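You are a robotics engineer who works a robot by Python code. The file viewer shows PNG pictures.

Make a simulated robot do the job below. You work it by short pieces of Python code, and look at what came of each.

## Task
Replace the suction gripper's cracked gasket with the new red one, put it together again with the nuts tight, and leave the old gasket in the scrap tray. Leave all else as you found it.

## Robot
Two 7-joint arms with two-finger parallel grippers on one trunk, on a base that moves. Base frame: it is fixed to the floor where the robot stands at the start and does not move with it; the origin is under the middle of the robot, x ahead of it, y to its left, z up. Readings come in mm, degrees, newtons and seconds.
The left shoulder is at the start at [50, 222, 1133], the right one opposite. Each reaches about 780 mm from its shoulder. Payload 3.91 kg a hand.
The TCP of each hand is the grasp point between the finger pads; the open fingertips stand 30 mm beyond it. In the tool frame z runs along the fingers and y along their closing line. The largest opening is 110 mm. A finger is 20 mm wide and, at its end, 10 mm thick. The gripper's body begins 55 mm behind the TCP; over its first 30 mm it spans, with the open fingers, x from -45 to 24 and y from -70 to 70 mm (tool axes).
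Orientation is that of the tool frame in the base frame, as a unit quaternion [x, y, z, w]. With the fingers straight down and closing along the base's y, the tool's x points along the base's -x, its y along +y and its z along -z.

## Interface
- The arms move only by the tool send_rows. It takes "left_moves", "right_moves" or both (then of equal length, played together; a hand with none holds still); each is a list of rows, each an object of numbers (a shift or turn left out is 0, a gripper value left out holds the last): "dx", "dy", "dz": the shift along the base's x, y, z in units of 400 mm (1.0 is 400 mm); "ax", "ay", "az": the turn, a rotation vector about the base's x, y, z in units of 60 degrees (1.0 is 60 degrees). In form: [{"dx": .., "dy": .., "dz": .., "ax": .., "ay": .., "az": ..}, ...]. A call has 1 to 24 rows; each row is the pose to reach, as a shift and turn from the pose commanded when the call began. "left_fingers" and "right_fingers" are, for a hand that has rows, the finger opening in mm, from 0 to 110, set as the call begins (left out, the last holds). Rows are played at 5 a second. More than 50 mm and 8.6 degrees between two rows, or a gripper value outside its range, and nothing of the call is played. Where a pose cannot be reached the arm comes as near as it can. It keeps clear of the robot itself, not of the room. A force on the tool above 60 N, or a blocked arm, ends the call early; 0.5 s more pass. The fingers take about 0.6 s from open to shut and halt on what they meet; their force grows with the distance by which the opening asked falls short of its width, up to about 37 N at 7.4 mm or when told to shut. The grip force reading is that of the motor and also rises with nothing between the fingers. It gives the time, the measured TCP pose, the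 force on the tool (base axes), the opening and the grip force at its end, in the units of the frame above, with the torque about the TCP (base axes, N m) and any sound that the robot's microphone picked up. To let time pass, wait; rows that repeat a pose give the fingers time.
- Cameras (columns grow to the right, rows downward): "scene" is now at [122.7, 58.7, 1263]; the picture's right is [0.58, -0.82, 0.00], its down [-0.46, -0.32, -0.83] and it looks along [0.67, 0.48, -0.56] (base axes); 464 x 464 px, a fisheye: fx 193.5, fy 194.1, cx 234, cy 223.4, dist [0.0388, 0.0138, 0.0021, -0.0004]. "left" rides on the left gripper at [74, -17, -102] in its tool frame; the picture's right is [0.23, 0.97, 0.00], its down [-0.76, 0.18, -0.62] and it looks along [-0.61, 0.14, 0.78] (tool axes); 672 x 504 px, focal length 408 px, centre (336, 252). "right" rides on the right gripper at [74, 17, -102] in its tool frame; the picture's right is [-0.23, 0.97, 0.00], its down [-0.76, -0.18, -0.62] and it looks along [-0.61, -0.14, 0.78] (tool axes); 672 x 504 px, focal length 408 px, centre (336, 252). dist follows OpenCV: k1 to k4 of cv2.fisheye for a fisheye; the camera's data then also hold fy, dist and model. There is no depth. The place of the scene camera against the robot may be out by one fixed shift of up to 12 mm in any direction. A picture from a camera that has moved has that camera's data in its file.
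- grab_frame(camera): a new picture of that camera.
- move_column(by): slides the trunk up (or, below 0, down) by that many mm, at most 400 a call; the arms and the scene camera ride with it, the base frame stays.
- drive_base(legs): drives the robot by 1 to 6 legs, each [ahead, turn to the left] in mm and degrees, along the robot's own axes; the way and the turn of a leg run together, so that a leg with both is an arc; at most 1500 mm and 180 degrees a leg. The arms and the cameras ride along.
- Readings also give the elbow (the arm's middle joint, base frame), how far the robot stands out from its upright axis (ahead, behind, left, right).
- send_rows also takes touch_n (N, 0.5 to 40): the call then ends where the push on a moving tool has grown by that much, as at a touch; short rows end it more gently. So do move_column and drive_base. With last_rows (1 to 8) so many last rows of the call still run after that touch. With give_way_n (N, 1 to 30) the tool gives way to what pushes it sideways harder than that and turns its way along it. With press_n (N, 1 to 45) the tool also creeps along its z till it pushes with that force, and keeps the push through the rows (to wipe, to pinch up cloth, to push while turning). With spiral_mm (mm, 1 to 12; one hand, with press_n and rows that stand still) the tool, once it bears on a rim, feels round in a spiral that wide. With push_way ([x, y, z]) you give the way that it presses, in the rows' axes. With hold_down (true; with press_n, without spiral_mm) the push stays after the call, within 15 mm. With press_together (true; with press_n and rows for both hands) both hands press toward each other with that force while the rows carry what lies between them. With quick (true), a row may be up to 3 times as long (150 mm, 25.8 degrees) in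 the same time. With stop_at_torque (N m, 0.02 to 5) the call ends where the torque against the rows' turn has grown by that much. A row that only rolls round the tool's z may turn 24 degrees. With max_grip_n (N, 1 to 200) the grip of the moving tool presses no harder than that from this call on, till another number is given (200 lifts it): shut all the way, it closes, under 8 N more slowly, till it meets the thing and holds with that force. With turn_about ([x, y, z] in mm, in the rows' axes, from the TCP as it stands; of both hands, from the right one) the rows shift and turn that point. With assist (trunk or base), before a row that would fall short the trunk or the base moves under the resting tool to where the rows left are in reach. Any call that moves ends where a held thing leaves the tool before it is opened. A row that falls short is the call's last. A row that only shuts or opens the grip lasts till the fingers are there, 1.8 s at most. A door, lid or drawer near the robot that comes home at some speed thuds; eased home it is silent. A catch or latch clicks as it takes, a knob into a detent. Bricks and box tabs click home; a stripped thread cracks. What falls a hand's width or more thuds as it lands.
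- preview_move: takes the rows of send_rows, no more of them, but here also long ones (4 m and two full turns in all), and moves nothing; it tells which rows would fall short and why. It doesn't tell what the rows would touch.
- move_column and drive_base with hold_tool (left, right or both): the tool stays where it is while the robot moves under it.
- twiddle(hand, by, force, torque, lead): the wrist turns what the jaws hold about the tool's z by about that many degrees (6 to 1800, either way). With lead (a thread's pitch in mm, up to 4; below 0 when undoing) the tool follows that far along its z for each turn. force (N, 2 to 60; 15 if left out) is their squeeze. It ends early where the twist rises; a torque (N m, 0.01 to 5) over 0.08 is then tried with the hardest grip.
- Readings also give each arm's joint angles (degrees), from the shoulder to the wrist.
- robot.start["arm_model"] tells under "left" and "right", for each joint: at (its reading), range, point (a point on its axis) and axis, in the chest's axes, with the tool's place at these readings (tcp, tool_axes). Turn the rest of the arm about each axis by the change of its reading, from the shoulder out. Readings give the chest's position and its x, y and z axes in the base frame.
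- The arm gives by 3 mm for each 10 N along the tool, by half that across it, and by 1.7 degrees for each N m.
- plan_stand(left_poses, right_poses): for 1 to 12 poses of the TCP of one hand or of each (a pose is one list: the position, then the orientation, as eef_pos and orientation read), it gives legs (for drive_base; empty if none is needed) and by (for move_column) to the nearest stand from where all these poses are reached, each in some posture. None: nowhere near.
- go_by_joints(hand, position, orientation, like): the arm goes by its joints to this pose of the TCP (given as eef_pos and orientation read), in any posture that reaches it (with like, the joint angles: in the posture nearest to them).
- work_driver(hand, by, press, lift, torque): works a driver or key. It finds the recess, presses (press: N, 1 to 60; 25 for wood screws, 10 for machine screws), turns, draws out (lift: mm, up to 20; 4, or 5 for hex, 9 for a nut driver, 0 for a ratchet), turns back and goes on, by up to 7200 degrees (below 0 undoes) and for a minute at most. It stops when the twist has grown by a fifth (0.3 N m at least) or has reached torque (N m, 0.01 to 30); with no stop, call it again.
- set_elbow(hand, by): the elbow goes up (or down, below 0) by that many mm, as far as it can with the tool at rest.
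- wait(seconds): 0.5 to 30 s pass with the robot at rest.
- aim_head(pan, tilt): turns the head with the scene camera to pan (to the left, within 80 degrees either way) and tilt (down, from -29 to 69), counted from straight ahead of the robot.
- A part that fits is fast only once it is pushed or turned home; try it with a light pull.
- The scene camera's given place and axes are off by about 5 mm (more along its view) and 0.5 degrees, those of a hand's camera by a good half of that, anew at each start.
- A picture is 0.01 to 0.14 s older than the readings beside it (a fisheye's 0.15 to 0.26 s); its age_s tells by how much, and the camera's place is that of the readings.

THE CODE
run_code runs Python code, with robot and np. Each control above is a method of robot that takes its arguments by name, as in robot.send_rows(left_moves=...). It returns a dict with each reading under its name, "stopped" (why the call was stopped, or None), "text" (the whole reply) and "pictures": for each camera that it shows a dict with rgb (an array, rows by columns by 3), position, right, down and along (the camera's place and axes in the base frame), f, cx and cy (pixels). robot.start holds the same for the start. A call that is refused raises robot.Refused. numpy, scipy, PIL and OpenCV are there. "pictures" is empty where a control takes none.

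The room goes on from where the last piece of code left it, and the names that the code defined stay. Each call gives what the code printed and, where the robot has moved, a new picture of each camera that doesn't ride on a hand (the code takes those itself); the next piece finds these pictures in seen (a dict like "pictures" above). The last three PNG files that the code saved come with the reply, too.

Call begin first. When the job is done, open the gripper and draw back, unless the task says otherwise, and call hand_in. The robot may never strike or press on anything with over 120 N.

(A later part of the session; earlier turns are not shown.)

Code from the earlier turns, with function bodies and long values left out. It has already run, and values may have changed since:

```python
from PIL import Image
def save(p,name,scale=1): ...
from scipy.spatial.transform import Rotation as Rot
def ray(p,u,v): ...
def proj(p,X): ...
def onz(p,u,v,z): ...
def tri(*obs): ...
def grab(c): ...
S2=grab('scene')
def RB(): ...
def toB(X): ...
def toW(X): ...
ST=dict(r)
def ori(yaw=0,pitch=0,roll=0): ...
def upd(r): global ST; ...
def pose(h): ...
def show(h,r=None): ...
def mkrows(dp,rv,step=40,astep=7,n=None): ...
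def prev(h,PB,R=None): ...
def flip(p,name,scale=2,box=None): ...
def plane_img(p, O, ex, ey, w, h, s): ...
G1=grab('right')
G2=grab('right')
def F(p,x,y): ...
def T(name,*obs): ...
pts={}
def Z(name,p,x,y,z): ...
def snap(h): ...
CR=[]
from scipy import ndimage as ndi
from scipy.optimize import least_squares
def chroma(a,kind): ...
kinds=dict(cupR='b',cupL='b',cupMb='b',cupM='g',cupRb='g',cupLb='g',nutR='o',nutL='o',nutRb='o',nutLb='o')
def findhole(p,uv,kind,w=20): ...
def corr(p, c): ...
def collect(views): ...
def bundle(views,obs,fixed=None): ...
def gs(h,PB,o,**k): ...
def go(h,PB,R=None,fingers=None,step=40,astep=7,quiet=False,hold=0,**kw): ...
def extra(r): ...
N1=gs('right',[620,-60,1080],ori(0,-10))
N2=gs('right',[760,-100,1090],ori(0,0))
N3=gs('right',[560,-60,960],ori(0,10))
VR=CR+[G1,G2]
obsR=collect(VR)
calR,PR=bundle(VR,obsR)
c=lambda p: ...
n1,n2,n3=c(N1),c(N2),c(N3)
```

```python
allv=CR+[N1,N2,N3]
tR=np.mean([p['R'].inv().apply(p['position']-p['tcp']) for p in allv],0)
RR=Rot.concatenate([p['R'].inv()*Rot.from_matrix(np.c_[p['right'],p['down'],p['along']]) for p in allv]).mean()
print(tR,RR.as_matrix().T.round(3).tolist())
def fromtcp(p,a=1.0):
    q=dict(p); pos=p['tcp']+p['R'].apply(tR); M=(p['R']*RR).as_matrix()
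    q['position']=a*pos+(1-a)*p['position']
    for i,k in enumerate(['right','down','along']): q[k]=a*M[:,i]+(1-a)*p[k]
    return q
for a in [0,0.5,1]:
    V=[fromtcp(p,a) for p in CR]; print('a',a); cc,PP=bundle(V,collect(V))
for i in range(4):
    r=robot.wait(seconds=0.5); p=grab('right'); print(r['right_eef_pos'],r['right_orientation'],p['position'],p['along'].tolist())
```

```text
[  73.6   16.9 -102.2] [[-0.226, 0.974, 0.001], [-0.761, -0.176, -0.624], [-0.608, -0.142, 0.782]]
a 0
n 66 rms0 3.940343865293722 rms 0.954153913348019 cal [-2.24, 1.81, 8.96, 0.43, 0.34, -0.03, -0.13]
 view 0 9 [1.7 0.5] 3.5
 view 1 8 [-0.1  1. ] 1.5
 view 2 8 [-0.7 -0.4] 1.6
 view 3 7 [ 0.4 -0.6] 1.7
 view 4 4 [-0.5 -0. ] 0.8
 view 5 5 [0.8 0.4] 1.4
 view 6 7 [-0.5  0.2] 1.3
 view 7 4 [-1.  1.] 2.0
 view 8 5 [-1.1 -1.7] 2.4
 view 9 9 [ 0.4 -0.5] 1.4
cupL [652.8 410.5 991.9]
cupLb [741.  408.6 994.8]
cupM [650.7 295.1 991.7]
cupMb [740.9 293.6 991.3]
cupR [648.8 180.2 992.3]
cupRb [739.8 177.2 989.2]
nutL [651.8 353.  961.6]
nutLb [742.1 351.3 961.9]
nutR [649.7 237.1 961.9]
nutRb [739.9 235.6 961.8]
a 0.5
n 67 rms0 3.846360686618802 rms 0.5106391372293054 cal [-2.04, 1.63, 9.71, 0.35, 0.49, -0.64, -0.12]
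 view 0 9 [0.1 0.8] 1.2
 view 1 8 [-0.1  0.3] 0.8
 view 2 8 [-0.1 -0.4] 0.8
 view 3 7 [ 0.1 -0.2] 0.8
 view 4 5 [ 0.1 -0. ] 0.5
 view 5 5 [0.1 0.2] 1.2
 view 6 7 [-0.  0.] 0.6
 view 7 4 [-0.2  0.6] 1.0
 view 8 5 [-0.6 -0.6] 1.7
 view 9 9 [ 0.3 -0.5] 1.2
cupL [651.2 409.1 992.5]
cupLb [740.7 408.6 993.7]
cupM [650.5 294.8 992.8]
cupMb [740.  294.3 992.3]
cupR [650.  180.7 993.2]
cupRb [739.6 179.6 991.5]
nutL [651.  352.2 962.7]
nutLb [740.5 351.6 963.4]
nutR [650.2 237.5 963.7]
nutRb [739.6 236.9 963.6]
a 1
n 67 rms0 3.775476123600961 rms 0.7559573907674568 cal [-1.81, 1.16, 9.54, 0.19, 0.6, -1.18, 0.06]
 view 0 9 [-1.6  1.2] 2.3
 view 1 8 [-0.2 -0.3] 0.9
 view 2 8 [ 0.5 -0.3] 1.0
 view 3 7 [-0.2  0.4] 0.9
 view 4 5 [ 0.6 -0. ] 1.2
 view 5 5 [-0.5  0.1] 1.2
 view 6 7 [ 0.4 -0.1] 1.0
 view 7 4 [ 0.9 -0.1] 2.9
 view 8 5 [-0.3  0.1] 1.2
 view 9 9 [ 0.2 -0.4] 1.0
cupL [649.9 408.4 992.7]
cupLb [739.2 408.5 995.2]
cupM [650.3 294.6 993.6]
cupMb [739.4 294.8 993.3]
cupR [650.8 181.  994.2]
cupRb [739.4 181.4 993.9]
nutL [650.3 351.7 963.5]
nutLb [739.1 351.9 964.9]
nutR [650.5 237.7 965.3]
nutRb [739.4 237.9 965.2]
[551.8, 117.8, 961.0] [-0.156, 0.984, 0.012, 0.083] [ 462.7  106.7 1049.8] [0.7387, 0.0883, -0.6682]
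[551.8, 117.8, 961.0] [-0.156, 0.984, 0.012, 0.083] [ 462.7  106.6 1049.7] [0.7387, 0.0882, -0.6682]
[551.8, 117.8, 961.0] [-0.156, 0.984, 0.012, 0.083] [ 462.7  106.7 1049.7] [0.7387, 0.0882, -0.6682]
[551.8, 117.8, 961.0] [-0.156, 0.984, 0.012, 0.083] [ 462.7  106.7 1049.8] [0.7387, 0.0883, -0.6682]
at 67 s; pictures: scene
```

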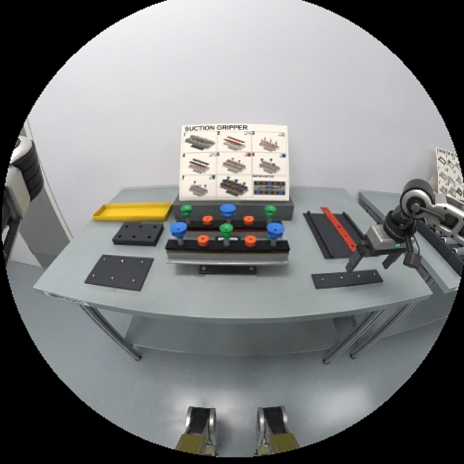

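```python
V=[fromtcp(p,0.55) for p in CR]; calR,PR=bundle(V,collect(V))
for k in PR: pts[k]=PR[k].copy()
cR=lambda p:corr(fromtcp(p,0.55),calR)
def rel(h,d=(0,0,0),rv=(0,0,0),fingers=None,step=40,astep=7,n=None,hold=0,quiet=False,**kw):
    rows=mkrows(toW(d),toW(np.radians(rv)),step,astep,n); rows+=[rows[-1]]*hold
    a={h+'_moves':rows}
    if fingers is not None: a[h+'_fingers']=fingers
    r=upd(robot.send_rows(**a,**kw))
    if not quiet or r['stopped']: show(h)
    extra(r); return r
def pnp(p,cal,rotw=1/0.15):
    # true TCP from the picture and the known points
    q0=cal(p); ob=[(k,findhole(p,proj(q0,toW(pts[k])),kinds[k])) for k in kinds]; ob=[o for o in ob if o[1] is not None]
    f=lambda x:np.r_[np.concatenate([proj(corr(q0,x),toW(pts[k]))-uv for k,uv in ob])/0.3,x[3:]*rotw]
    s=least_squares(f,np.zeros(6),loss='soft_l1'); q=corr(q0,s.x)
    return q,len(ob)
go('right',[600,-60,1080],ori(0,0),quiet=True)
go('right',[640,290,1080],ori(0,0))
cum=np.zeros(3)
for d in [(0,0,0),(2,0,0),(0,2,0),(-2,-2,0),(0,0,10),(0,0,-10),(0,-30,0),(0,30,0),(-30,0,0),(30,0,0),(0,0,0)]:
    rel('right',d,quiet=True,hold=2); cum+=d
    p=snap('right'); q,n=pnp(p,cR,1/0.05)
    print(cum,'tcp',toB(p['tcp'])-cum,'cam',toB(p['position'])-cum,'pic',toB(q['position'])-cum,n,np.round(findhole(p,proj(q,toW(pts['cupM'])),'g'),2).tolist())
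```

```text
n 67 rms0 3.8309743552130073 rms 0.4996258423899563 cal [-2.06, 1.58, 9.68, 0.33, 0.51, -0.7, -0.1]
 view 0 9 [-0.1  0.9] 1.3
 view 1 8 [-0.1  0.3] 0.8
 view 2 8 [-0.  -0.4] 0.8
 view 3 7 [ 0.1 -0.1] 0.7
 view 4 5 [ 0.2 -0. ] 0.5
 view 5 5 [0.1 0.2] 1.2
 view 6 7 [0. 0.] 0.5
 view 7 4 [-0.   0.5] 1.2
 view 8 5 [-0.6 -0.6] 1.7
 view 9 9 [ 0.3 -0.4] 1.2
cupL [651.1 409.  992.5]
cupLb [740.5 408.6 993.9]
cupM [650.5 294.8 992.9]
cupMb [740.  294.3 992.4]
cupR [650.1 180.7 993.3]
cupRb [739.6 179.8 991.7]
nutL [650.9 352.2 962.8]
nutLb [740.4 351.7 963.6]
nutR [650.2 237.5 963.9]
nutRb [739.6 237.  963.8]
right B [ 637.5  291.2 1079.9] ypr [-0.1  0.  -0.2] F [-0.3  0.3  0.4] M [-0.0, -0.01, 0.0] w 109.9 gf 0.1 stop None t 70.4
[0. 0. 0.] tcp [ 637.7  290.8 1079.9] cam [ 566.1  307.9 1183.6] pic [ 570.8  304.6 1176.3] 7 [352.97, 144.97]
[2. 0. 0.] tcp [ 639.2  290.7 1080.1] cam [ 566.1  307.4 1183.1] pic [ 571.2  304.4 1176.3] 7 [352.19, 140.14]
[2. 2. 0.] tcp [ 638.6  290.6 1081. ] cam [ 565.1  307.9 1182.8] pic [ 571.3  304.4 1176.2] 7 [348.03, 140.87]
[0. 0. 0.] tcp [ 638.2  290.9 1080.3] cam [ 564.9  308.2 1183.7] pic [ 571.5  305.  1176.2] 7 [351.35, 143.74]
[ 0.  0. 10.] tcp [ 638.7  292.1 1079.7] cam [ 565.2  308.3 1181.4] pic [ 571.9  304.8 1175.3] 7 [351.58, 135.0]
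[0. 0. 0.] tcp [ 639.7  288.7 1079.1] cam [ 566.8  307.2 1182.3] pic [ 571.9  303.8 1175.3] 7 [353.83, 142.98]
[  0. -30.   0.] tcp [ 638.7  292.  1081.1] cam [ 565.5  306.6 1183.2] pic [ 572.2  305.2 1176.1] 6 [414.79, 129.21]
[0. 0. 0.] tcp [ 638.6  290.8 1078.6] cam [ 566.5  307.2 1180.9] pic [ 571.8  304.2 1175.2] 7 [353.33, 143.88]
[-30.   0.   0.] tcp [ 637.8  288.8 1079.7] cam [ 564.9  307.2 1180.9] pic [ 571.8  303.3 1174.1] 3 [366.52, 197.15]
[0. 0. 0.] tcp [ 636.2  290.3 1080.8] cam [ 564.4  308.1 1181.5] pic [ 569.6  304.4 1175.4] 7 [354.13, 148.05]
[0. 0. 0.] tcp [ 636.5  290.4 1080.7] cam [ 564.6  308.2 1181.2] pic [ 569.9  304.6 1175.1] 7 [353.72, 147.19]
at 78 s; pictures: scene
```

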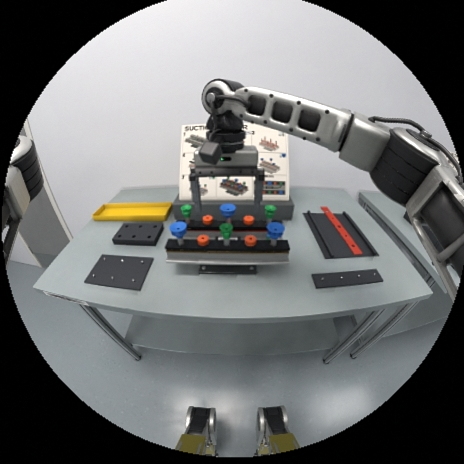

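```python
go('right',[560,-40,1120],ori(-30,0))
go('left',[500,600,1120],ori(0,0))
print(ST['text'])
CL=[]
for PB,o in [([640,300,1085],ori(0,0)),([670,300,1120],ori(0,-10)),([590,300,1065],ori(0,20)),([660,280,1100],ori(40,0))]:
    print(prev('left',PB,o))
    CL.append(gs('left',PB,o))
print(ST['text'])
Image.fromarray(np.vstack([np.hstack([p['rgb'] for p in CL[:2]]),np.hstack([p['rgb'] for p in CL[2:4]])])).save('a.png')
```

```text
right B [ 563.9  -40.7 1117.5] ypr [-30.2   0.1  -0. ] F [ 0.2 -0.6  0.8] M [0.0, -0.03, -0.01] w 109.9 gf 0.0 stop None t 80.4
left B [ 500.2  599.3 1118.4] ypr [-0.2  0.1  0. ] F [ 0.6  0.5 -0.4] M [-0.06, -0.03, -0.02] w 110.0 gf 0.0 stop None t 84.2
clock: 84.2
left_eef_pos: [290.5, 724.5, 1118.4]
left_orientation: [-0.155, 0.988, 0.0, -0.001]
left_contact_force: [0.4, 0.7, -0.4]
left_moment: [-0.05, -0.05, -0.02]
left_grip_width: 110.0
left_finger_force: 0.0
left_joint angles: [159.5, -21.3, 138.5, 111.1, 31.1, 69.6, 131.1]
left_elbow: [175.9, 474.2, 1392.6]
right_eef_pos: [548.9, 135.9, 1117.9]
right_orientation: [0.106, 0.994, 0.001, -0.001]
right_contact_force: [-0.2, 0.3, 0.3]
right_moment: [-0.02, 0.02, -0.01]
right_grip_width: 109.9
right_finger_force: 0.1
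right_joint angles: [114.5, 60.3, -88.8, 97.8, -74.1, 110.3, -109.4]
right_elbow: [390.4, -83.8, 1205.8]
left joints allow a turn about the tool's z of: [310.0, 0.0]
trunk travel left (down, up): [-375.0, 107.0]
robot x, y, heading: [57.8, 303.9, 17.7]
stands out: [465.0, 293.0, 398.0, 533.0]
chest position: [57.7, 302.3, 1133.1]
chest axes: [[0.9515, 0.3078, 0.0], [-0.3078, 0.9515, -0.0001], [-0.0001, 0.0001, 1.0]]
head pan, tilt: [-0.1, 35.0]
left hand would fall short: row 1, 2, 3, 4, 5, 6, 7, 8 (row 1: the arm would meet the robot's body; short by 5.0 mm and 0.0 degrees; another posture of the arm reaches the last pose; with assist the robot looks for a place from which the rows are in reach)
  TEXT: ["left hand out of reach, approached as far as the arm can: row 1 (row 1: the arm would meet the robot's body; short by 12.0 mm and 0.0 degrees)"]
left B [ 512.4  577.  1116.3] ypr [-0.2  0.  -0.1] F [-0.8  0.2  0.5] M [0.01, 0.01, 0.0] w 110.0 gf 0.1 stop None t 85.5
left hand would fall short: row 1, 2, 3, 4, 5, 6, 7, 8 (row 1: the arm would meet the robot's body; short by 27.0 mm and 1.0 degrees; another posture of the arm reaches the last pose; with assist the robot looks for a place from which the rows are in reach)
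  TEXT: ["left hand out of reach, approached as far as the arm can: row 1 (row 1: the arm would meet the robot's body; short by 27.0 mm and 1.0 degrees)"]
left B [ 517.5  566.1 1116. ] ypr [-0.1  0.5 -0. ] F [-0.7  0.5  0.4] M [0.02, 0.0, 0.03] w 110.0 gf 0.1 stop None t 86.7
left hand would fall short: row 1, 2, 3, 4, 5, 6, 7, 8 (row 1: the arm would meet the robot's body; short by 35.0 mm and 3.0 degrees; another posture of the arm reaches the last pose; with assist the robot looks for a place from which the rows are in reach)
  TEXT: ["left hand out of reach, approached as far as the arm can: row 1 (row 1: the arm would meet the robot's body; short by 34.0 mm and 3.0 degrees)"]
left B [ 517.5  566.1 1116.1] ypr [-0.1  0.5 -0. ] F [-0.9  1.1  0.3] M [0.03, -0.01, 0.03] w 110.0 gf 0.1 stop None t 87.5
left hand would fall short: row 1, 2, 3, 4, 5, 6, 7, 8 (row 1: the arm would meet the robot's body; short by 40.0 mm and 5.0 degrees; another posture of the arm reaches the last pose; with assist the robot looks for a place from which the rows are in reach)
  TEXT: ["left hand out of reach, approached as far as the arm can: row 1 (row 1: the arm would meet the robot's body; short by 35.0 mm and 4.0 degrees)"]
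left B [ 517.5  566.1 1116. ] ypr [-0.1  0.5 -0. ] F [-0.4 -0.7  0.1] M [-0.01, 0.01, -0.03] w 110.0 gf 0.1 stop None t 88.4
clock: 88.4
left_eef_pos: [317.2, 698.3, 1116.0]
left_orientation: [-0.156, 0.988, -0.001, -0.004]
left_contact_force: [-0.2, -0.8, 0.1]
left_mean force: [-0.03, -0.19, -0.14]
left_moment: [-0.01, 0.01, -0.03]
left_grip_width: 110.0
left_finger_force: 0.1
left_joint angles: [161.5, -21.5, 146.2, 109.4, 29.6, 69.3, 139.3]
left_elbow: [167.6, 470.5, 1395.5]
right_eef_pos: [549.0, 135.7, 1117.8]
right_orientation: [0.106, 0.994, 0.001, -0.001]
right_contact_force: [0.1, -0.5, -0.2]
right_mean force: [-0.04, -0.12, 0.19]
right_moment: [0.03, 0.01, 0.01]
right_grip_width: 109.9
right_finger_force: 0.0
right_joint angles: [114.5, 60.3, -88.8, 97.8, -74.1, 110.3, -109.4]
right_elbow: [390.4, -83.8, 1205.8]
trunk travel left (down, up): [-375.0, 107.0]
robot x, y, heading: [57.8, 303.9, 17.7]
stands out: [465.0, 293.0, 366.0, 533.0]
chest position: [57.8, 302.2, 1133.0]
chest axes: [[0.9515, 0.3078, 0.0], [-0.3078, 0.9515, 0.0], [0.0, 0.0, 1.0]]
head pan, tilt: [-0.1, 35.0]
at 88 s; pictures: scene, a.png
```

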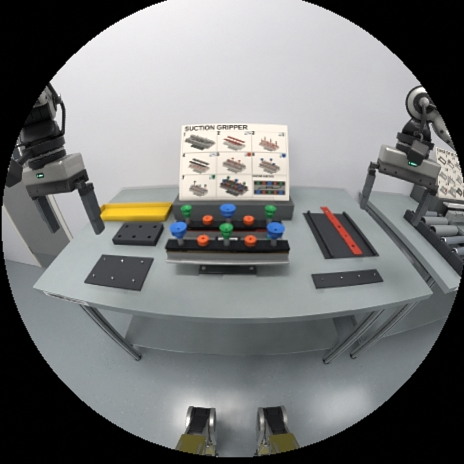

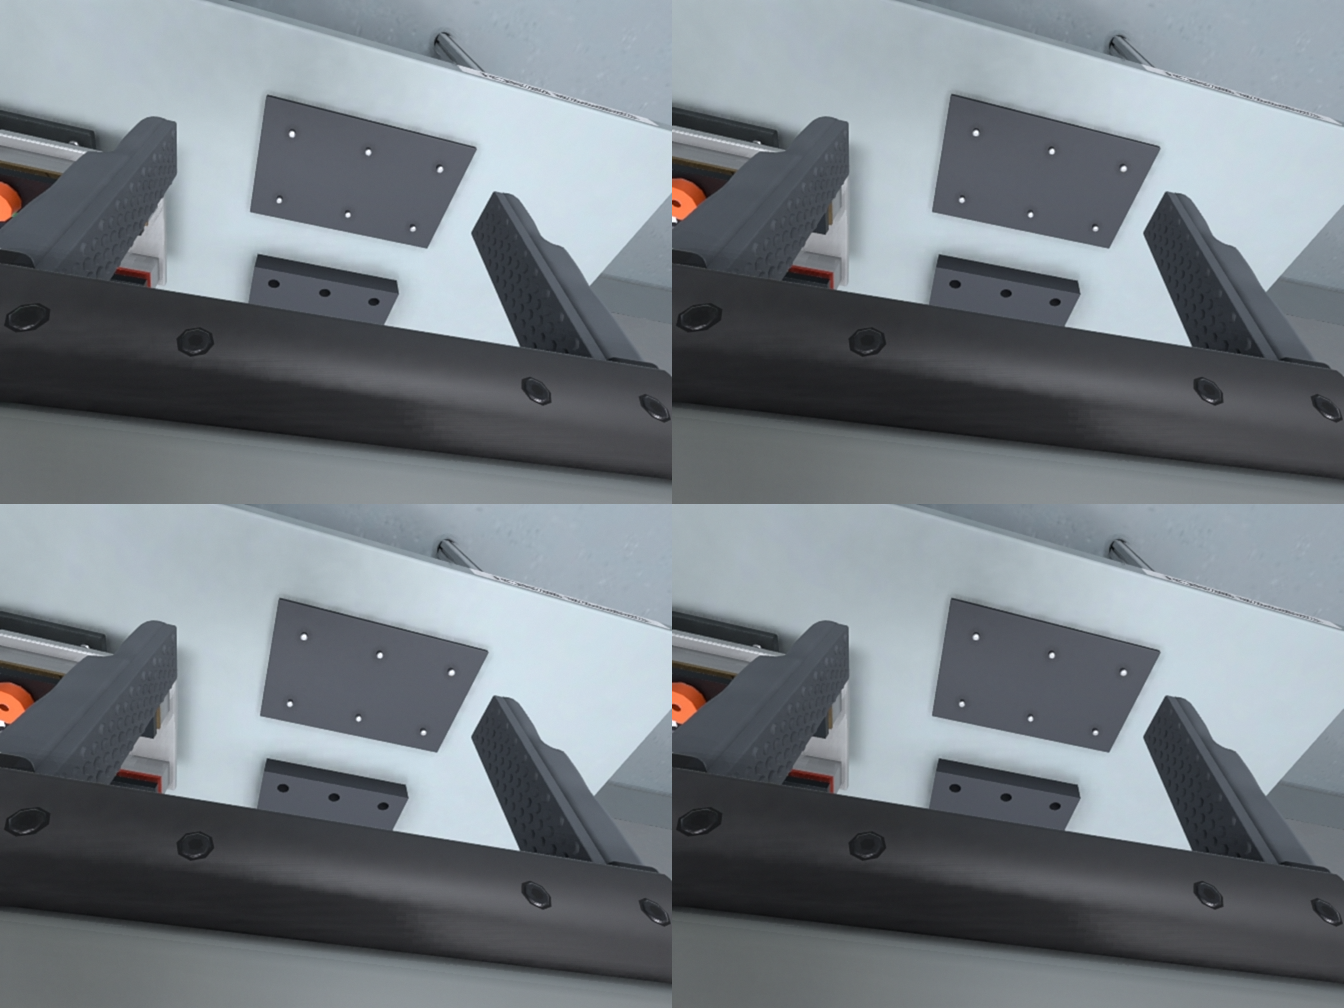

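```python
AM=robot.start['arm_model']
def fk(h,q):
    m=AM[h]; R=np.eye(3); t=np.zeros(3); P=[]
    for i in range(7):
        a=np.array(m['axis'][i]);a=a/np.linalg.norm(a);p=np.array(m['point'][i])
        P.append(R@p+t)
        Ri=Rot.from_rotvec(a*np.radians(q[i]-m['at'][i])).as_matrix()
        t=R@(p-Ri@p)+t; R=R@Ri
    return R@np.array(m['tcp'])+t,R@np.array(m['tool_axes']).T,P
def chest():
    return np.array(ST['chest position']),np.array(ST['chest axes']).T
for h in ['left','right']:
    c0,C=chest(); p,R,P=fk(h,ST[h+'_joint angles']); print(c0+C@p,ST[h+'_eef_pos'],c0+C@P[3])
def ik(h,PB,R,chB=None,q0=None,elb=None):
    c0,C=chest()
    if chB is not None: c0=toW(chB); C=RB().as_matrix()
    pt=C.T@(toW(PB)-c0); Rt=C.T@R.as_matrix()
    rg=np.array(AM[h]['range']); mid=rg.mean(1); half=(rg[:,1]-rg[:,0])/2
    s=1 if h=='left' else -1
    q0=np.array([100,50,80*s,90,60*s,95,60*s],float) if q0 is None else np.array(q0,float)
    def f(q):
        p,Rm,P=fk(h,q)
        return np.r_[p-pt,np.degrees(Rot.from_matrix(Rm@Rt.T).as_rotvec())*3,((q-mid)/half)**5*1.0]
    so=least_squares(f,q0,bounds=(rg[:,0],rg[:,1]))
    return so.x,np.linalg.norm(so.fun[:6]),np.minimum(so.x-rg[:,0],rg[:,1]-so.x).min(),fk(h,so.x)[2][3]
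tests=[('left',[650,409,1010],0),('left',[650,180,1010],0),('left',[650,180,1080],0),('left',[650,180,1010],90),('left',[650,409,1010],90),('left',[590,540,900],0),('left',[590,680,900],0),('left',[770,550,930],0),('left',[770,650,930],0),('left',[650,295,960],90),('left',[900,690,900],90),
('right',[650,352,980],-90),('right',[650,237,980],-90),('right',[650,295,1080],-90),('right',[600,34,890],-90),('right',[600,-25,890],0),('right',[850,-132,890],0),('right',[800,-120,890],-90)]
for ch in [(250,271,1133),(250,271,1200),(300,271,1170)]:
    print(ch)
    for h,PB,y in tests:
        q,e,m,el=ik(h,PB,ori(y,0),ch); print(' ',h,PB,y,q.round(0),'err',round(e,1),'marg',round(m),el.round(0))
S3=grab('scene')
print(toB(tri((S2,470/2,692/2),(S3,234,353))[0]))
```

```text
[ 317.   696.7 1116.9] [317.2, 698.3, 1116.0] [ 167.2  467.3 1394.1]
[ 549.4  134.4 1117. ] [549.0, 135.7, 1117.8] [ 392.8  -84.3 1201.7]
(250, 271, 1133)
  left [650, 409, 1010] 0 [136. -23. 147.  97.  55.  81. 137.] err 97.2 marg 0 [254. 116. 190.]
  left [650, 180, 1010] 0 [ 95. -23. 147.   2.  57. 112. 172.] err 179.6 marg 0 [329. 116.   7.]
  left [650, 180, 1080] 0 [105. -23. 147.   2.  59. 115. 172.] err 179.1 marg 0 [323. 116.  53.]
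  left [650, 180, 1010] 90 [126. -23. 147. 110.  92.  95. 172.] err 290.9 marg 0 [285. 116. 150.]
  left [650, 409, 1010] 90 [144. -23. 147. 129.  86.  66. 172.] err 133.5 marg 0 [229. 116. 214.]
  left [590, 540, 900] 0 [131. -23. 147. 125.  73.  46. 105.] err 19.6 marg 0 [272. 116. 169.]
  left [590, 680, 900] 0 [120. -10. 129. 115.  72.  50.  92.] err 0.0 marg 13 [313. 184. 136.]
  left [770, 550, 930] 0 [117. -20. 139.  80.  54.  61. 141.] err 0.0 marg 3 [309. 131. 116.]
  left [770, 650, 930] 0 [106. -13. 120.  73.  66.  71. 128.] err 0.0 marg 10 [335. 174.  73.]
  left [650, 295, 960] 90 [127. -23. 147. 119.  92.  82. 172.] err 201.0 marg 0 [283. 116. 153.]
  left [900, 690, 900] 90 [111.   3. 147.  74.  91.  29. 172.] err 119.8 marg 0 [333. 250.  89.]
  right [650, 352, 980] -90 [ 105.   -1. -100.   83.  -74.   82.   -9.] err 0.0 marg 22 [ 338. -199.   74.]
  right [650, 237, 980] -90 [ 107.   21. -103.  102.  -75.   80.  -12.] err 0.0 marg 35 [ 324. -309.   81.]
  right [650, 295, 1080] -90 [ 122.    9. -103.   88.  -58.   84.  -16.] err 0.0 marg 31 [ 304. -248.  155.]
  right [600, 34, 890] -90 [ 87.  64. -98. 125. -97.  82. -28.] err 0.0 marg 19 [ 200. -480.  -11.]
  right [600, -25, 890] 0 [  84.   74.  -95.  123.  -97.   82. -130.] err 0.0 marg 21 [ 152. -502.  -12.]
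  right [850, -132, 890] 0 [  86.   38.  -94.   43.  -90.   80. -172.] err 18.2 marg 0 [ 295. -391.  -19.]
  right [800, -120, 890] -90 [ 87.  47. -97.  59. -87.  82. -79.] err 0.0 marg 33 [ 266. -427.  -13.]
(250, 271, 1200)
  left [650, 409, 1010] 0 [127. -23. 147.  98.  62.  74. 131.] err 98.1 marg 0 [283. 116. 153.]
  left [650, 180, 1010] 0 [ 86. -23. 147.   2.  56. 105. 172.] err 174.6 marg 0 [326. 116. -38.]
  left [650, 180, 1080] 0 [ 95. -23. 147.   2.  58. 112. 172.] err 179.7 marg 0 [329. 116.   9.]
  left [650, 180, 1010] 90 [112. -23. 147.  99.  97.  92. 172.] err 282.7 marg 0 [315. 116.  87.]
  left [650, 409, 1010] 90 [131. -23. 147. 124.  92.  66. 172.] err 123.4 marg 0 [270. 116. 171.]
  left [590, 540, 900] 0 [117. -23. 147. 121.  88.  44.  96.] err 18.4 marg 0 [306. 116. 111.]
  left [590, 680, 900] 0 [106. -11. 129. 112.  87.  51.  86.] err 0.0 marg 12 [337. 183.  69.]
  left [770, 550, 930] 0 [108. -20. 138.  78.  60.  56. 139.] err 0.0 marg 3 [325. 132.  74.]
  left [770, 650, 930] 0 [ 97. -12. 119.  70.  73.  67. 127.] err 0.0 marg 11 [344. 176.  26.]
  left [650, 295, 960] 90 [114. -23. 147. 111.  98.  80. 172.] err 194.1 marg 0 [311. 116.  97.]
  left [900, 690, 900] 90 [101.   4. 147.  68.  96.  28. 172.] err 114.1 marg 0 [344. 252.  42.]
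  right [650, 352, 980] -90 [  94.   -1. -100.   83.  -85.   80.   -7.] err 0.0 marg 22 [ 347. -199.   16.]
  right [650, 237, 980] -90 [  96.   21. -102.  102.  -87.   79.   -9.] err 0.0 marg 36 [ 334. -310.   24.]
  right [650, 295, 1080] -90 [ 112.   10. -103.   93.  -68.   81.  -11.] err 0.0 marg 33 [ 326. -253.  108.]
  right [600, 34, 890] -90 [  72.   62.  -94.  121. -108.   77.  -28.] err 0.0 marg 23 [ 201. -474.  -51.]
  right [600, -25, 890] 0 [  71.   71.  -93.  119. -106.   75. -130.] err 0.0 marg 25 [ 159. -497.  -40.]
  right [850, -132, 890] 0 [  79.   36.  -96.   40.  -90.   72. -172.] err 22.4 marg 0 [ 297. -382.  -49.]
  right [800, -120, 890] -90 [ 77.  44. -91.  53. -91.  76. -81.] err 0.0 marg 39 [ 271. -416.  -51.]
(300, 271, 1170)
  left [650, 409, 1010] 0 [139. -23. 147. 118.  65.  72. 117.] err 108.3 marg 0 [246. 116. 198.]
  left [650, 180, 1010] 0 [ 88. -23. 147.   2.  59. 113. 172.] err 208.4 marg 0 [327. 116. -28.]
  left [650, 180, 1080] 0 [ 98. -23. 147.   2.  61. 115. 172.] err 212.7 marg 0 [328. 116.  22.]
  left [650, 180, 1010] 90 [126. -23. 147. 125.  90.  94. 172.] err 289.2 marg 0 [284. 116. 151.]
  left [650, 409, 1010] 90 [141. -23. 147. 136.  86.  65. 172.] err 121.1 marg 0 [237. 116. 206.]
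  left [590, 540, 900] 0 [124. -23. 147. 134.  92.  44.  84.] err 20.3 marg 0 [289. 116. 142.]
  left [590, 680, 900] 0 [114.  -9. 128. 123.  87.  49.  75.] err 0.0 marg 14 [327. 192. 107.]
  left [770, 550, 930] 0 [120. -21. 146.  95.  57.  50. 134.] err 0.0 marg 1 [302. 126. 128.]
  left [770, 650, 930] 0 [110. -14. 128.  87.  66.  60. 119.] err 0.0 marg 9 [330. 167.  87.]
  left [650, 295, 960] 90 [123. -23. 147. 126.  93.  82. 172.] err 196.9 marg 0 [291. 116. 139.]
  left [900, 690, 900] 90 [110.   3. 147.  79.  90.  30. 172.] err 98.4 marg 0 [335. 250.  85.]
  right [650, 352, 980] -90 [ 100.    0. -100.   95.  -80.   79.    3.] err 0.0 marg 23 [ 343. -203.   50.]
  right [650, 237, 980] -90 [ 102.   22. -102.  114.  -83.   78.   -1.] err 0.0 marg 30 [ 328. -316.   55.]
  right [650, 295, 1080] -90 [ 119.   11. -101.  102.  -63.   80.   -4.] err 0.0 marg 34 [ 311. -259.  140.]
  right [600, 34, 890] -90 [  75.   68.  -95.  134. -108.   80.  -23.] err 0.0 marg 10 [ 174. -491.  -36.]
  right [600, -25, 890] 0 [  69.   80.  -88.  132. -106.   78. -126.] err 0.0 marg 12 [ 119. -511.  -26.]
  right [850, -132, 890] 0 [  81.   46.  -93.   54.  -90.   79. -172.] err 0.0 marg 0 [ 267. -423.  -35.]
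  right [800, -120, 890] -90 [ 81.  57. -93.  75. -92.  78. -72.] err 0.0 marg 37 [ 226. -461.  -30.]
[ 777.2  272.8 -292.2]
at 88 s; pictures: none, as the robot has not moved
```

```python
QN=[100,40,-90,90,-70,85,-60]
for ch in [(270,271,1180)]:
    print(ch)
    for h,PB,y in tests:
        q,e,m,el=ik(h,PB,ori(y,0),ch,QN); print(' ',h,PB,y,q.round(0),'err',round(e,1),'marg',round(m),el.round(0))
r=upd(robot.drive_base(legs=[[-250,0]])); print(r['stopped'],r['robot x, y, heading'])
r=upd(robot.move_column(by=50)); print(r['stopped'],r['chest position'])
show('left')
q,e,m,el=ik('left',[300,600,1170],ori(30,0),None,QN); print(q,e,m,el)
try:
    r=upd(robot.go_by_joints(hand='left',position=toW([300,600,1170]).tolist(),orientation=ori(30,0).as_quat().tolist(),like=[float(x) for x in q]))
    print(r['text'])
except robot.Refused as e: print('refused',e)
```

```text
(270, 271, 1180)
  left [650, 409, 1010] 0 [ 105.   42. -103.  117.  -82.   82. -107.] err 0.0 marg 27 [278. 406.  56.]
  left [650, 180, 1010] 0 [ 102.   -2. -100.   86.  -77.   81.  -94.] err 0.0 marg 21 [341. 192.  60.]
  left [650, 180, 1080] 0 [ 114.   -2. -100.   83.  -65.   83.  -98.] err 0.0 marg 21 [323. 191. 117.]
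  left [650, 180, 1010] 90 [ 102.   -2. -100.   86.  -77.   81.   -4.] err 0.0 marg 21 [340. 192.  61.]
  left [650, 409, 1010] 90 [ 105.   42. -103.  117.  -81.   82.  -17.] err 0.0 marg 27 [278. 406.  56.]
  left [590, 540, 900] 0 [  75.   72.  -93.  129. -105.   79. -122.] err 0.0 marg 15 [156. 499. -30.]
  left [590, 680, 900] 0 [ -21.  104.   -6.  117.  -91.   60. -151.] err 0.0 marg 21 [ 93. 512.  56.]
  left [770, 550, 930] 0 [  88.   49.  -98.   85.  -91.   80. -143.] err 0.0 marg 29 [261. 433. -11.]
  left [770, 650, 930] 0 [  86.   57.  -96.   78.  -90.   81. -159.] err 0.0 marg 13 [227. 462. -14.]
  left [650, 295, 960] 90 [  96.   20. -102.  106.  -87.   79.   -5.] err 0.0 marg 36 [336. 304.  26.]
  left [900, 690, 900] 90 [  81.   22.  -92.    8.  -86.   76. -105.] err 21.8 marg 6 [329. 317. -45.]
  right [650, 352, 980] -90 [  98.   -0. -100.   88.  -82.   80.   -3.] err 0.0 marg 23 [ 345. -202.   37.]
  right [650, 237, 980] -90 [ 100.   22. -102.  107.  -84.   79.   -6.] err 0.0 marg 36 [ 331. -313.   43.]
  right [650, 295, 1080] -90 [ 116.   10. -102.   96.  -65.   81.   -9.] err 0.0 marg 33 [ 318. -256.  127.]
  right [600, 34, 890] -90 [  75.   65.  -95.  127. -107.   79.  -26.] err 0.0 marg 17 [ 190. -482.  -40.]
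  right [600, -25, 890] 0 [  72.   75.  -91.  125. -105.   77. -128.] err 0.0 marg 19 [ 142. -504.  -31.]
  right [850, -132, 890] 0 [  81.   40.  -94.   46.  -90.   76. -172.] err 12.0 marg 0 [ 286. -400.  -40.]
  right [800, -120, 890] -90 [ 80.  50. -93.  64. -91.  78. -76.] err 0.0 marg 37 [ 252. -438.  -37.]
None [-176.3, 227.4, 17.9]
None [-177.8, 228.2, 1182.8]
left B [ 270.4  565.4 1167.4] ypr [-0.2  0.5 -0. ] F [-0.2 -0.3  0.6] M [0.03, 0.03, 0.0] w 110.0 gf 0.1 stop None t 91.7
[ 137.    62.6 -115.8  100.7  -66.8  102.7 -113.9] 0.004291798774522137 12.279216480904708 [160.7 478.  106.1]
refused it found no way there; nothing moved
at 92 s; pictures: scene
```

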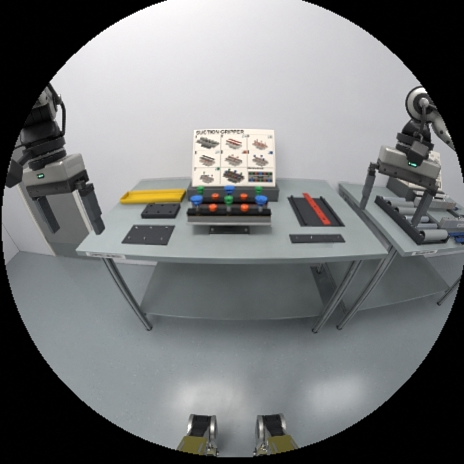

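```python
def fkB(h,q):
    c0,C=chest(); p,R,P=fk(h,q); return toB(c0+C@p),Rot.from_matrix(C@R),[toB(c0+C@x) for x in P]
way=[np.array(ST['left_joint angles']),np.array([125,15,90,90,50,80,60.]),np.array([95,40,40,70,20,50,20.]),np.array([85,50,-10,65,-10,40,-10.]),np.array([95,55,-55,75,-40,60,-45.]),np.array([115,60,-100,95,-70,90,-90.])]
for a,b in zip(way[:-1],way[1:]):
    for t in [0.5,1]:
        q=a+(b-a)*t; p,R,P=fkB('left',q); print(q.round(0),'tcp',p.round(0),'elb',P[3].round(0),'wr',P[5].round(0))
```

```text
[143.  -3. 118. 100.  40.  75. 100.] tcp [ 242.  724. 1135.] elb [ 138.  494. 1416.] wr [ 239.  748. 1324.]
[125.  15.  90.  90.  50.  80.  60.] tcp [ 119.  874. 1124.] elb [ 184.  590. 1345.] wr [ 139.  873. 1313.]
[110.  28.  65.  80.  35.  65.  40.] tcp [ -49.  968. 1268.] elb [ 190.  647. 1278.] wr [  98.  905. 1370.]
[95. 40. 40. 70. 20. 50. 20.] tcp [ -31.  953. 1494.] elb [ 170.  695. 1217.] wr [ 134.  900. 1417.]
[90. 45. 15. 68.  5. 45.  5.] tcp [ 112.  835. 1618.] elb [ 159.  708. 1202.] wr [ 203.  846. 1452.]
[ 85.  50. -10.  65. -10.  40. -10.] tcp [ 317.  728. 1597.] elb [ 147.  719. 1186.] wr [ 292.  798. 1423.]
[ 90.  52. -32.  70. -25.  50. -28.] tcp [ 385.  580. 1524.] elb [ 142.  723. 1200.] wr [ 326.  729. 1422.]
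[ 95.  55. -55.  75. -40.  60. -45.] tcp [ 435.  503. 1378.] elb [ 135.  728. 1210.] wr [ 357.  676. 1387.]
[105.  58. -78.  85. -55.  75. -68.] tcp [ 411.  489. 1235.] elb [ 122.  734. 1233.] wr [ 356.  622. 1359.]
[ 115.   60. -100.   95.  -70.   90.  -90.] tcp [ 362.  556. 1122.] elb [ 104.  741. 1250.] wr [ 346.  594. 1307.]
at 92 s; pictures: none, as the robot has not moved
```

```python
for q in way[1:]:
    p,R,P=fkB('left',q)
    try:
        r=upd(robot.go_by_joints(hand='left',position=toW(p).tolist(),orientation=R.as_quat().tolist(),like=[float(x) for x in q]))
        show('left'); print(r['left_joint angles']); extra(r)
        if r['stopped']: break
    except robot.Refused as e: print('refused',e); break
S4=grab('scene'); save(S4,'a.png',2)
```

```text
left B [ 118.4  873.7 1123.4] ypr [-18.8   5.7  -1.6] F [ 0.8 -0.2  0.3] M [-0.01, -0.04, 0.0] w 110.0 gf 0.0 stop None t 94.4
[124.2, 15.0, 89.2, 90.0, 51.0, 80.7, 59.5]
left B [ -30.5  953.7 1495.2] ypr [-142.3   51.5 -131.4] F [ 0.3 -0.2 -1.2] M [-0.0, 0.02, 0.02] w 110.0 gf 0.1 stop None t 97.2
[120.9, 23.5, 67.8, 70.0, -42.9, 55.9, 54.9]
refused it found no way there; nothing moved
at 97 s; pictures: scene, a.png
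```

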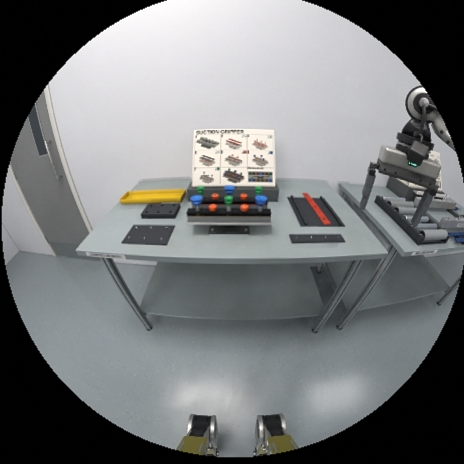

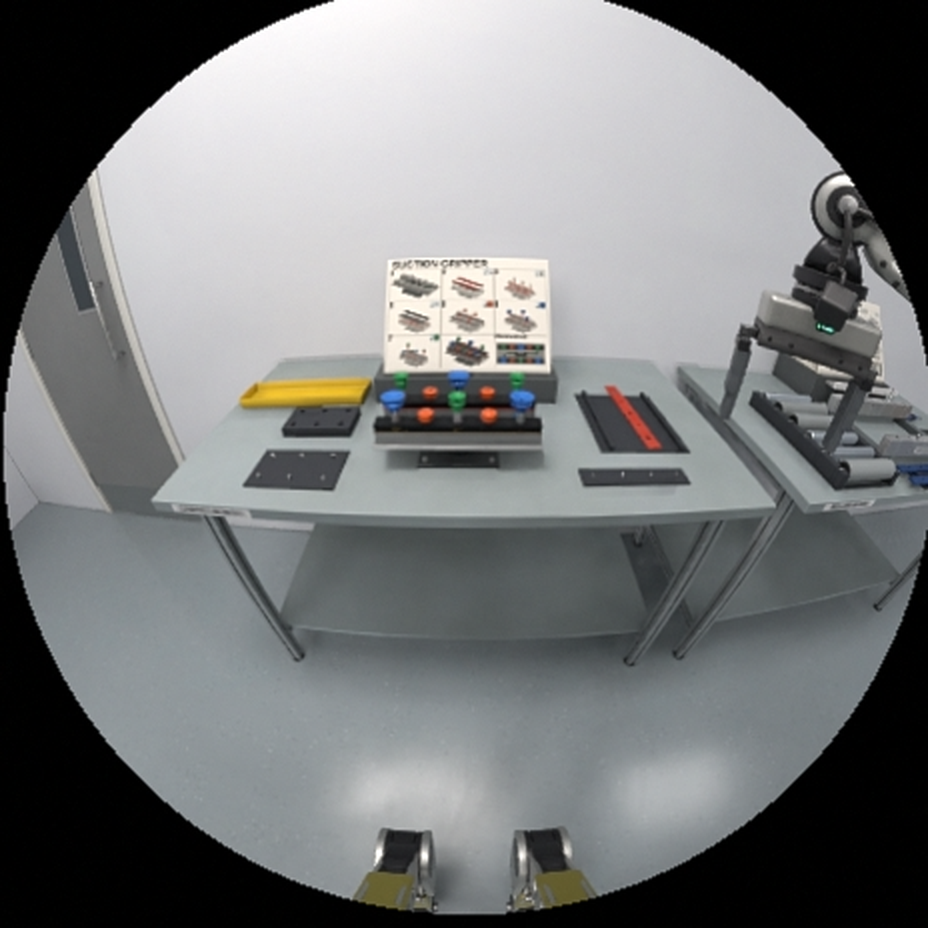

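```python
r=upd(robot.set_elbow(hand='left',by=-100)); print(r['left_joint angles'],toB(r['left_elbow'])); extra(r)
def gj(h,q):
    p,R,P=fkB(h,q)
    try:
        r=upd(robot.go_by_joints(hand=h,position=toW(p).tolist(),orientation=R.as_quat().tolist(),like=[float(x) for x in q]))
        show(h); print(r[h+'_joint angles']); extra(r); return not r['stopped']
    except robot.Refused as e: print('refused',e); return False
for q in [[90,45,15,68,5,45,5],[85,50,-10,65,-10,40,-10],[90,52,-32,70,-25,50,-28],[95,55,-55,75,-40,60,-45],[115,60,-100,95,-70,90,-90]]:
    if not gj('left',np.array(q,float)): break
```

```text
[98.8, 36.4, 44.7, 70.2, 8.8, 48.7, 26.4] [ 178.7  679.4 1235.2]
left B [ 110.3  833.2 1620.8] ypr [-137.7   24.6 -163.8] F [-0.4  0.6  0.9] M [0.03, 0.02, 0.0] w 110.0 gf 0.1 stop None t 100.2
[90.7, 45.1, 14.5, 67.3, 4.9, 45.1, 4.8]
left B [ 317.5  725.5 1596.6] ypr [-116.1   16.3  163.7] F [-0.5 -0.2 -0.6] M [0.02, 0.02, -0.03] w 110.0 gf 0.1 stop None t 101.5
[82.9, 49.6, -8.0, 66.5, -10.9, 39.6, -9.7]
left B [ 383.3  576.5 1531.3] ypr [-99.8  53.2 154.5] F [1.  0.1 0.3] M [0.01, -0.06, -0.02] w 110.0 gf 0.1 stop None t 103.1
[91.2, 52.4, -33.9, 69.9, -23.7, 49.5, -28.6]
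left B [ 436.3  502.  1381.2] ypr [ 60.7  85.9 -53.4] F [-0.2 -0.4  0.2] M [-0.01, 0.0, 0.02] w 110.0 gf 0.0 stop None t 105.2
[98.4, 55.8, -60.5, 74.6, -36.1, 58.8, -47.2]
left B [ 361.3  556.5 1125.2] ypr [ 53.3   6.5 -10.9] F [-0.1 -0.4  0. ] M [0.06, -0.01, 0.0] w 110.0 gf 0.1 stop None t 107.5
[110.6, 60.5, -94.9, 95.3, -72.1, 91.2, -89.5]
at 108 s; pictures: scene
```

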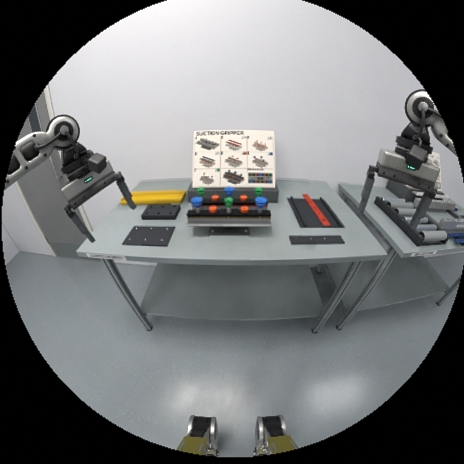

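```python
print('chest',toB(ST['chest position']))
for nm,(u,v,z) in dict(legL=(298,660,0),legR=(630,665,0),wheel=(405,829,60),wheel2=(405,829,120)).items(): print(nm,toB(onz(S4,u/2,v/2,z)))
for z in [100,150,200,250]: print('shelf',z,toB(onz(S4,460/2,637/2,z)),toB(onz(S2,460/2,692/2,z)))
print(toB(tri((S4,405/2,829/2),(S3,201,407))[0]))
q=[toW([850,-132,890]).tolist()+ori(0).as_quat().tolist()]
print(robot.plan_stand(right_poses=q))
```

```text
chest [ -99.1  270.5 1190.1]
legL [581.1 881.6   0. ]
legR [ 561.4 -308.2   -0. ]
wheel [ 59.5 438.7  60. ]
wheel2 [ 58.7 430.7 120. ]
shelf 100 [664.2 295.4 100. ] [638.2 304.6 100. ]
shelf 150 [638.5 294.4 150. ] [620.7 303.3 150. ]
shelf 200 [612.9 293.4 200. ] [603.1 301.9 200. ]
shelf 250 [587.2 292.4 250. ] [585.5 300.5 250. ]
[ -43.9 -689.6 8229.4]
{'stopped': None, 'text': 'legs: [[0.0, -21.8], [403.9, 0.0], [0.0, 36.8]]\nby: -100.0', 'legs': [[0.0, -21.8], [403.9, 0.0], [0.0, 36.8]], 'by': -100.0, 'pictures': {}}
at 108 s; pictures: scene
```

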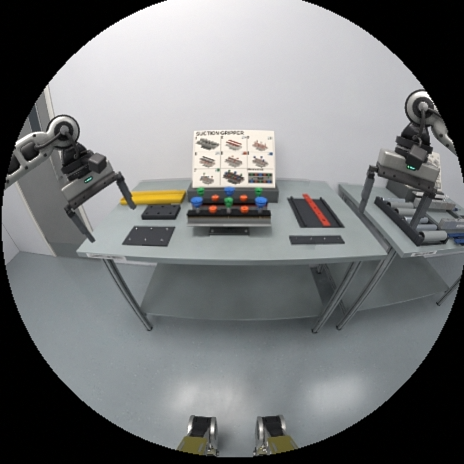

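```python
go('left',[300,560,1125],ori(45,0),quiet=True)
r=upd(robot.drive_base(legs=[[355,0]])); print(r['stopped'],r['robot x, y, heading'],toB(r['chest position'])); extra(r)
CL=[]
for PB,o in [([640,300,1085],ori(0,0)),([660,300,1110],ori(0,-10)),([590,300,1065],ori(0,20)),([660,270,1100],ori(45,0)),([690,250,1100],ori(90,0)),([700,280,1100],ori(135,0)),([710,300,1100],ori(180,0)),([700,330,1100],ori(225,0))]:
    t=prev('left',PB,o); print(t)
    if 'every' in t: CL.append(gs('left',PB,o))
print(ST['left_joint angles'])
```

```text
None [158.2, 335.0, 18.2] [ 252.8  270.3 1190.6]
every row is in reach
left B [ 639.   303.1 1087.9] ypr [-0.1 -0.1  0.1] F [-0.1 -1.1  0.1] M [0.02, 0.02, 0.01] w 110.0 gf 0.1 stop None t 114.0
every row is in reach
left B [ 658.3  297.4 1108.1] ypr [-0.1 10.   0.2] F [ 0.4 -0.4  1.4] M [-0.02, -0.02, 0.0] w 110.0 gf 0.0 stop None t 115.4
every row is in reach
left B [ 589.6  298.6 1065.5] ypr [  0.  -19.9  -0.2] F [1.2 0.1 0.1] M [0.01, -0.0, 0.03] w 110.0 gf 0.1 stop None t 117.5
every row is in reach
left B [ 661.9  271.3 1100.8] ypr [44.9 -0.2  0. ] F [0.3 0.3 0. ] M [-0.02, 0.01, 0.05] w 110.0 gf 0.0 stop None t 120.1
every row is in reach
left B [ 689.5  251.3 1099.1] ypr [90.1  0.3  0.1] F [-0.4 -0.1  0.4] M [0.02, 0.0, 0.01] w 110.0 gf 0.1 stop None t 122.4
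every row is in reach
left B [ 701.4  279.  1099.6] ypr [135.2  -0.1  -0.1] F [0.5 0.9 0.2] M [-0.03, -0.01, -0.02] w 110.0 gf 0.1 stop None t 124.8
every row is in reach
left B [ 709.8  299.8 1100.4] ypr [179.8  -0.1   0.1] F [-1.1 -0.4 -0.2] M [-0.02, -0.02, -0.02] w 110.0 gf 0.1 stop None t 127.3
every row is in reach
left B [ 699.8  330.8 1098.6] ypr [-134.9    0.2   -0.1] F [ 0.7 -0.7  0.2] M [0.0, -0.02, 0.0] w 110.0 gf 0.0 stop None t 129.6
[122.8, 18.7, -114.9, 90.8, -58.8, 78.4, 107.0]
at 130 s; pictures: scene
```

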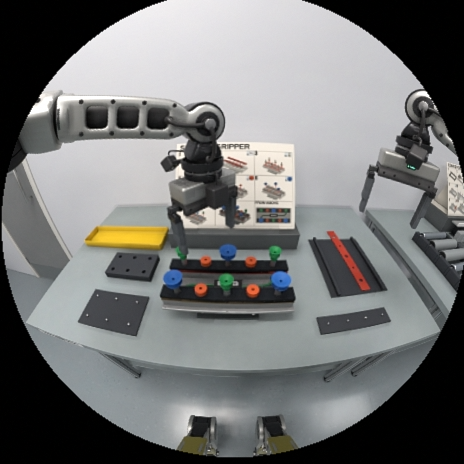

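```python
MT={}
MT['right']=(tR,RR)
MT['left']=(np.mean([p['R'].inv().apply(p['position']-p['tcp']) for p in CL],0),Rot.concatenate([p['R'].inv()*Rot.from_matrix(np.c_[p['right'],p['down'],p['along']]) for p in CL]).mean())
print(MT['left'][0])
def fromtcp(p,a=0.5):
    t_,R_=MT[p['hand']]
    q=dict(p); pos=p['tcp']+p['R'].apply(t_); M=(p['R']*R_).as_matrix()
    q['position']=a*pos+(1-a)*p['position']
    for i,k in enumerate(['right','down','along']): q[k]=a*M[:,i]+(1-a)*p[k]
    return q
V=[fromtcp(p) for p in CL]; calL,PL=bundle(V,collect(V))
CAL=dict(left=calL,right=calR)
cam=lambda p:corr(fromtcp(p),CAL[p['hand']])
go('left',[690,330,1100],ori(90,0),quiet=True)
go('left',[680,550,1100],ori(30,0),quiet=True)
M1=gs('left',[620,600,1000],ori(10,0)); flip(M1,'a.png')
M2=gs('left',[760,600,1010],ori(10,5)); flip(M2,'b.png')
M3=gs('left',[700,610,1000],ori(90,0)); flip(M3,'c.png')
```

```text
[  73.1  -16.7 -102.8]
n 56 rms0 4.388843936326304 rms 0.7643993143020096 cal [-0.08, -0.5, 4.46, -0.4, -0.32, 0.52, -0.0]
 view 0 9 [-0.  -1.6] 2.4
 view 1 9 [-0.   0.4] 0.9
 view 2 5 [0.1 0.4] 0.5
 view 3 7 [0.7 0.3] 1.2
 view 4 6 [-0.7 -1. ] 1.5
 view 5 7 [0.2 0.2] 0.8
 view 6 6 [-1.  -0.5] 1.8
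 view 7 7 [0.2 0.9] 1.6
cupL [654.4 410.6 993.3]
cupLb [741.3 405.3 998.1]
cupM [650.6 295.2 992.8]
cupMb [740.9 292.5 993. ]
cupR [647.1 179.8 992.1]
cupRb [737.3 177.4 993.9]
nutL [652.4 353.  964.7]
nutLb [742.6 350.5 964.7]
nutR [648.8 237.7 964.1]
nutRb [738.8 235.  965.1]
left B [620.6 601.4 999.3] ypr [10.4  0.   0. ] F [-0.  -0.4 -0.3] M [0.02, 0.03, 0.03] w 110.0 gf 0.0 stop None t 138.3
left B [ 759.2  597.4 1010.5] ypr [ 9.8 -5.1 -0.9] F [-0.6  0.5  0.3] M [-0.01, -0.04, -0.03] w 110.0 gf 0.1 stop None t 140.1
left B [ 702.   611.2 1002.1] ypr [90.  -0.1  0.3] F [-0.4 -1.  -0.4] M [0.02, 0.02, -0.01] w 110.0 gf 0.1 stop None t 143.6
at 144 s; pictures: scene, a.png, b.png, c.png
```

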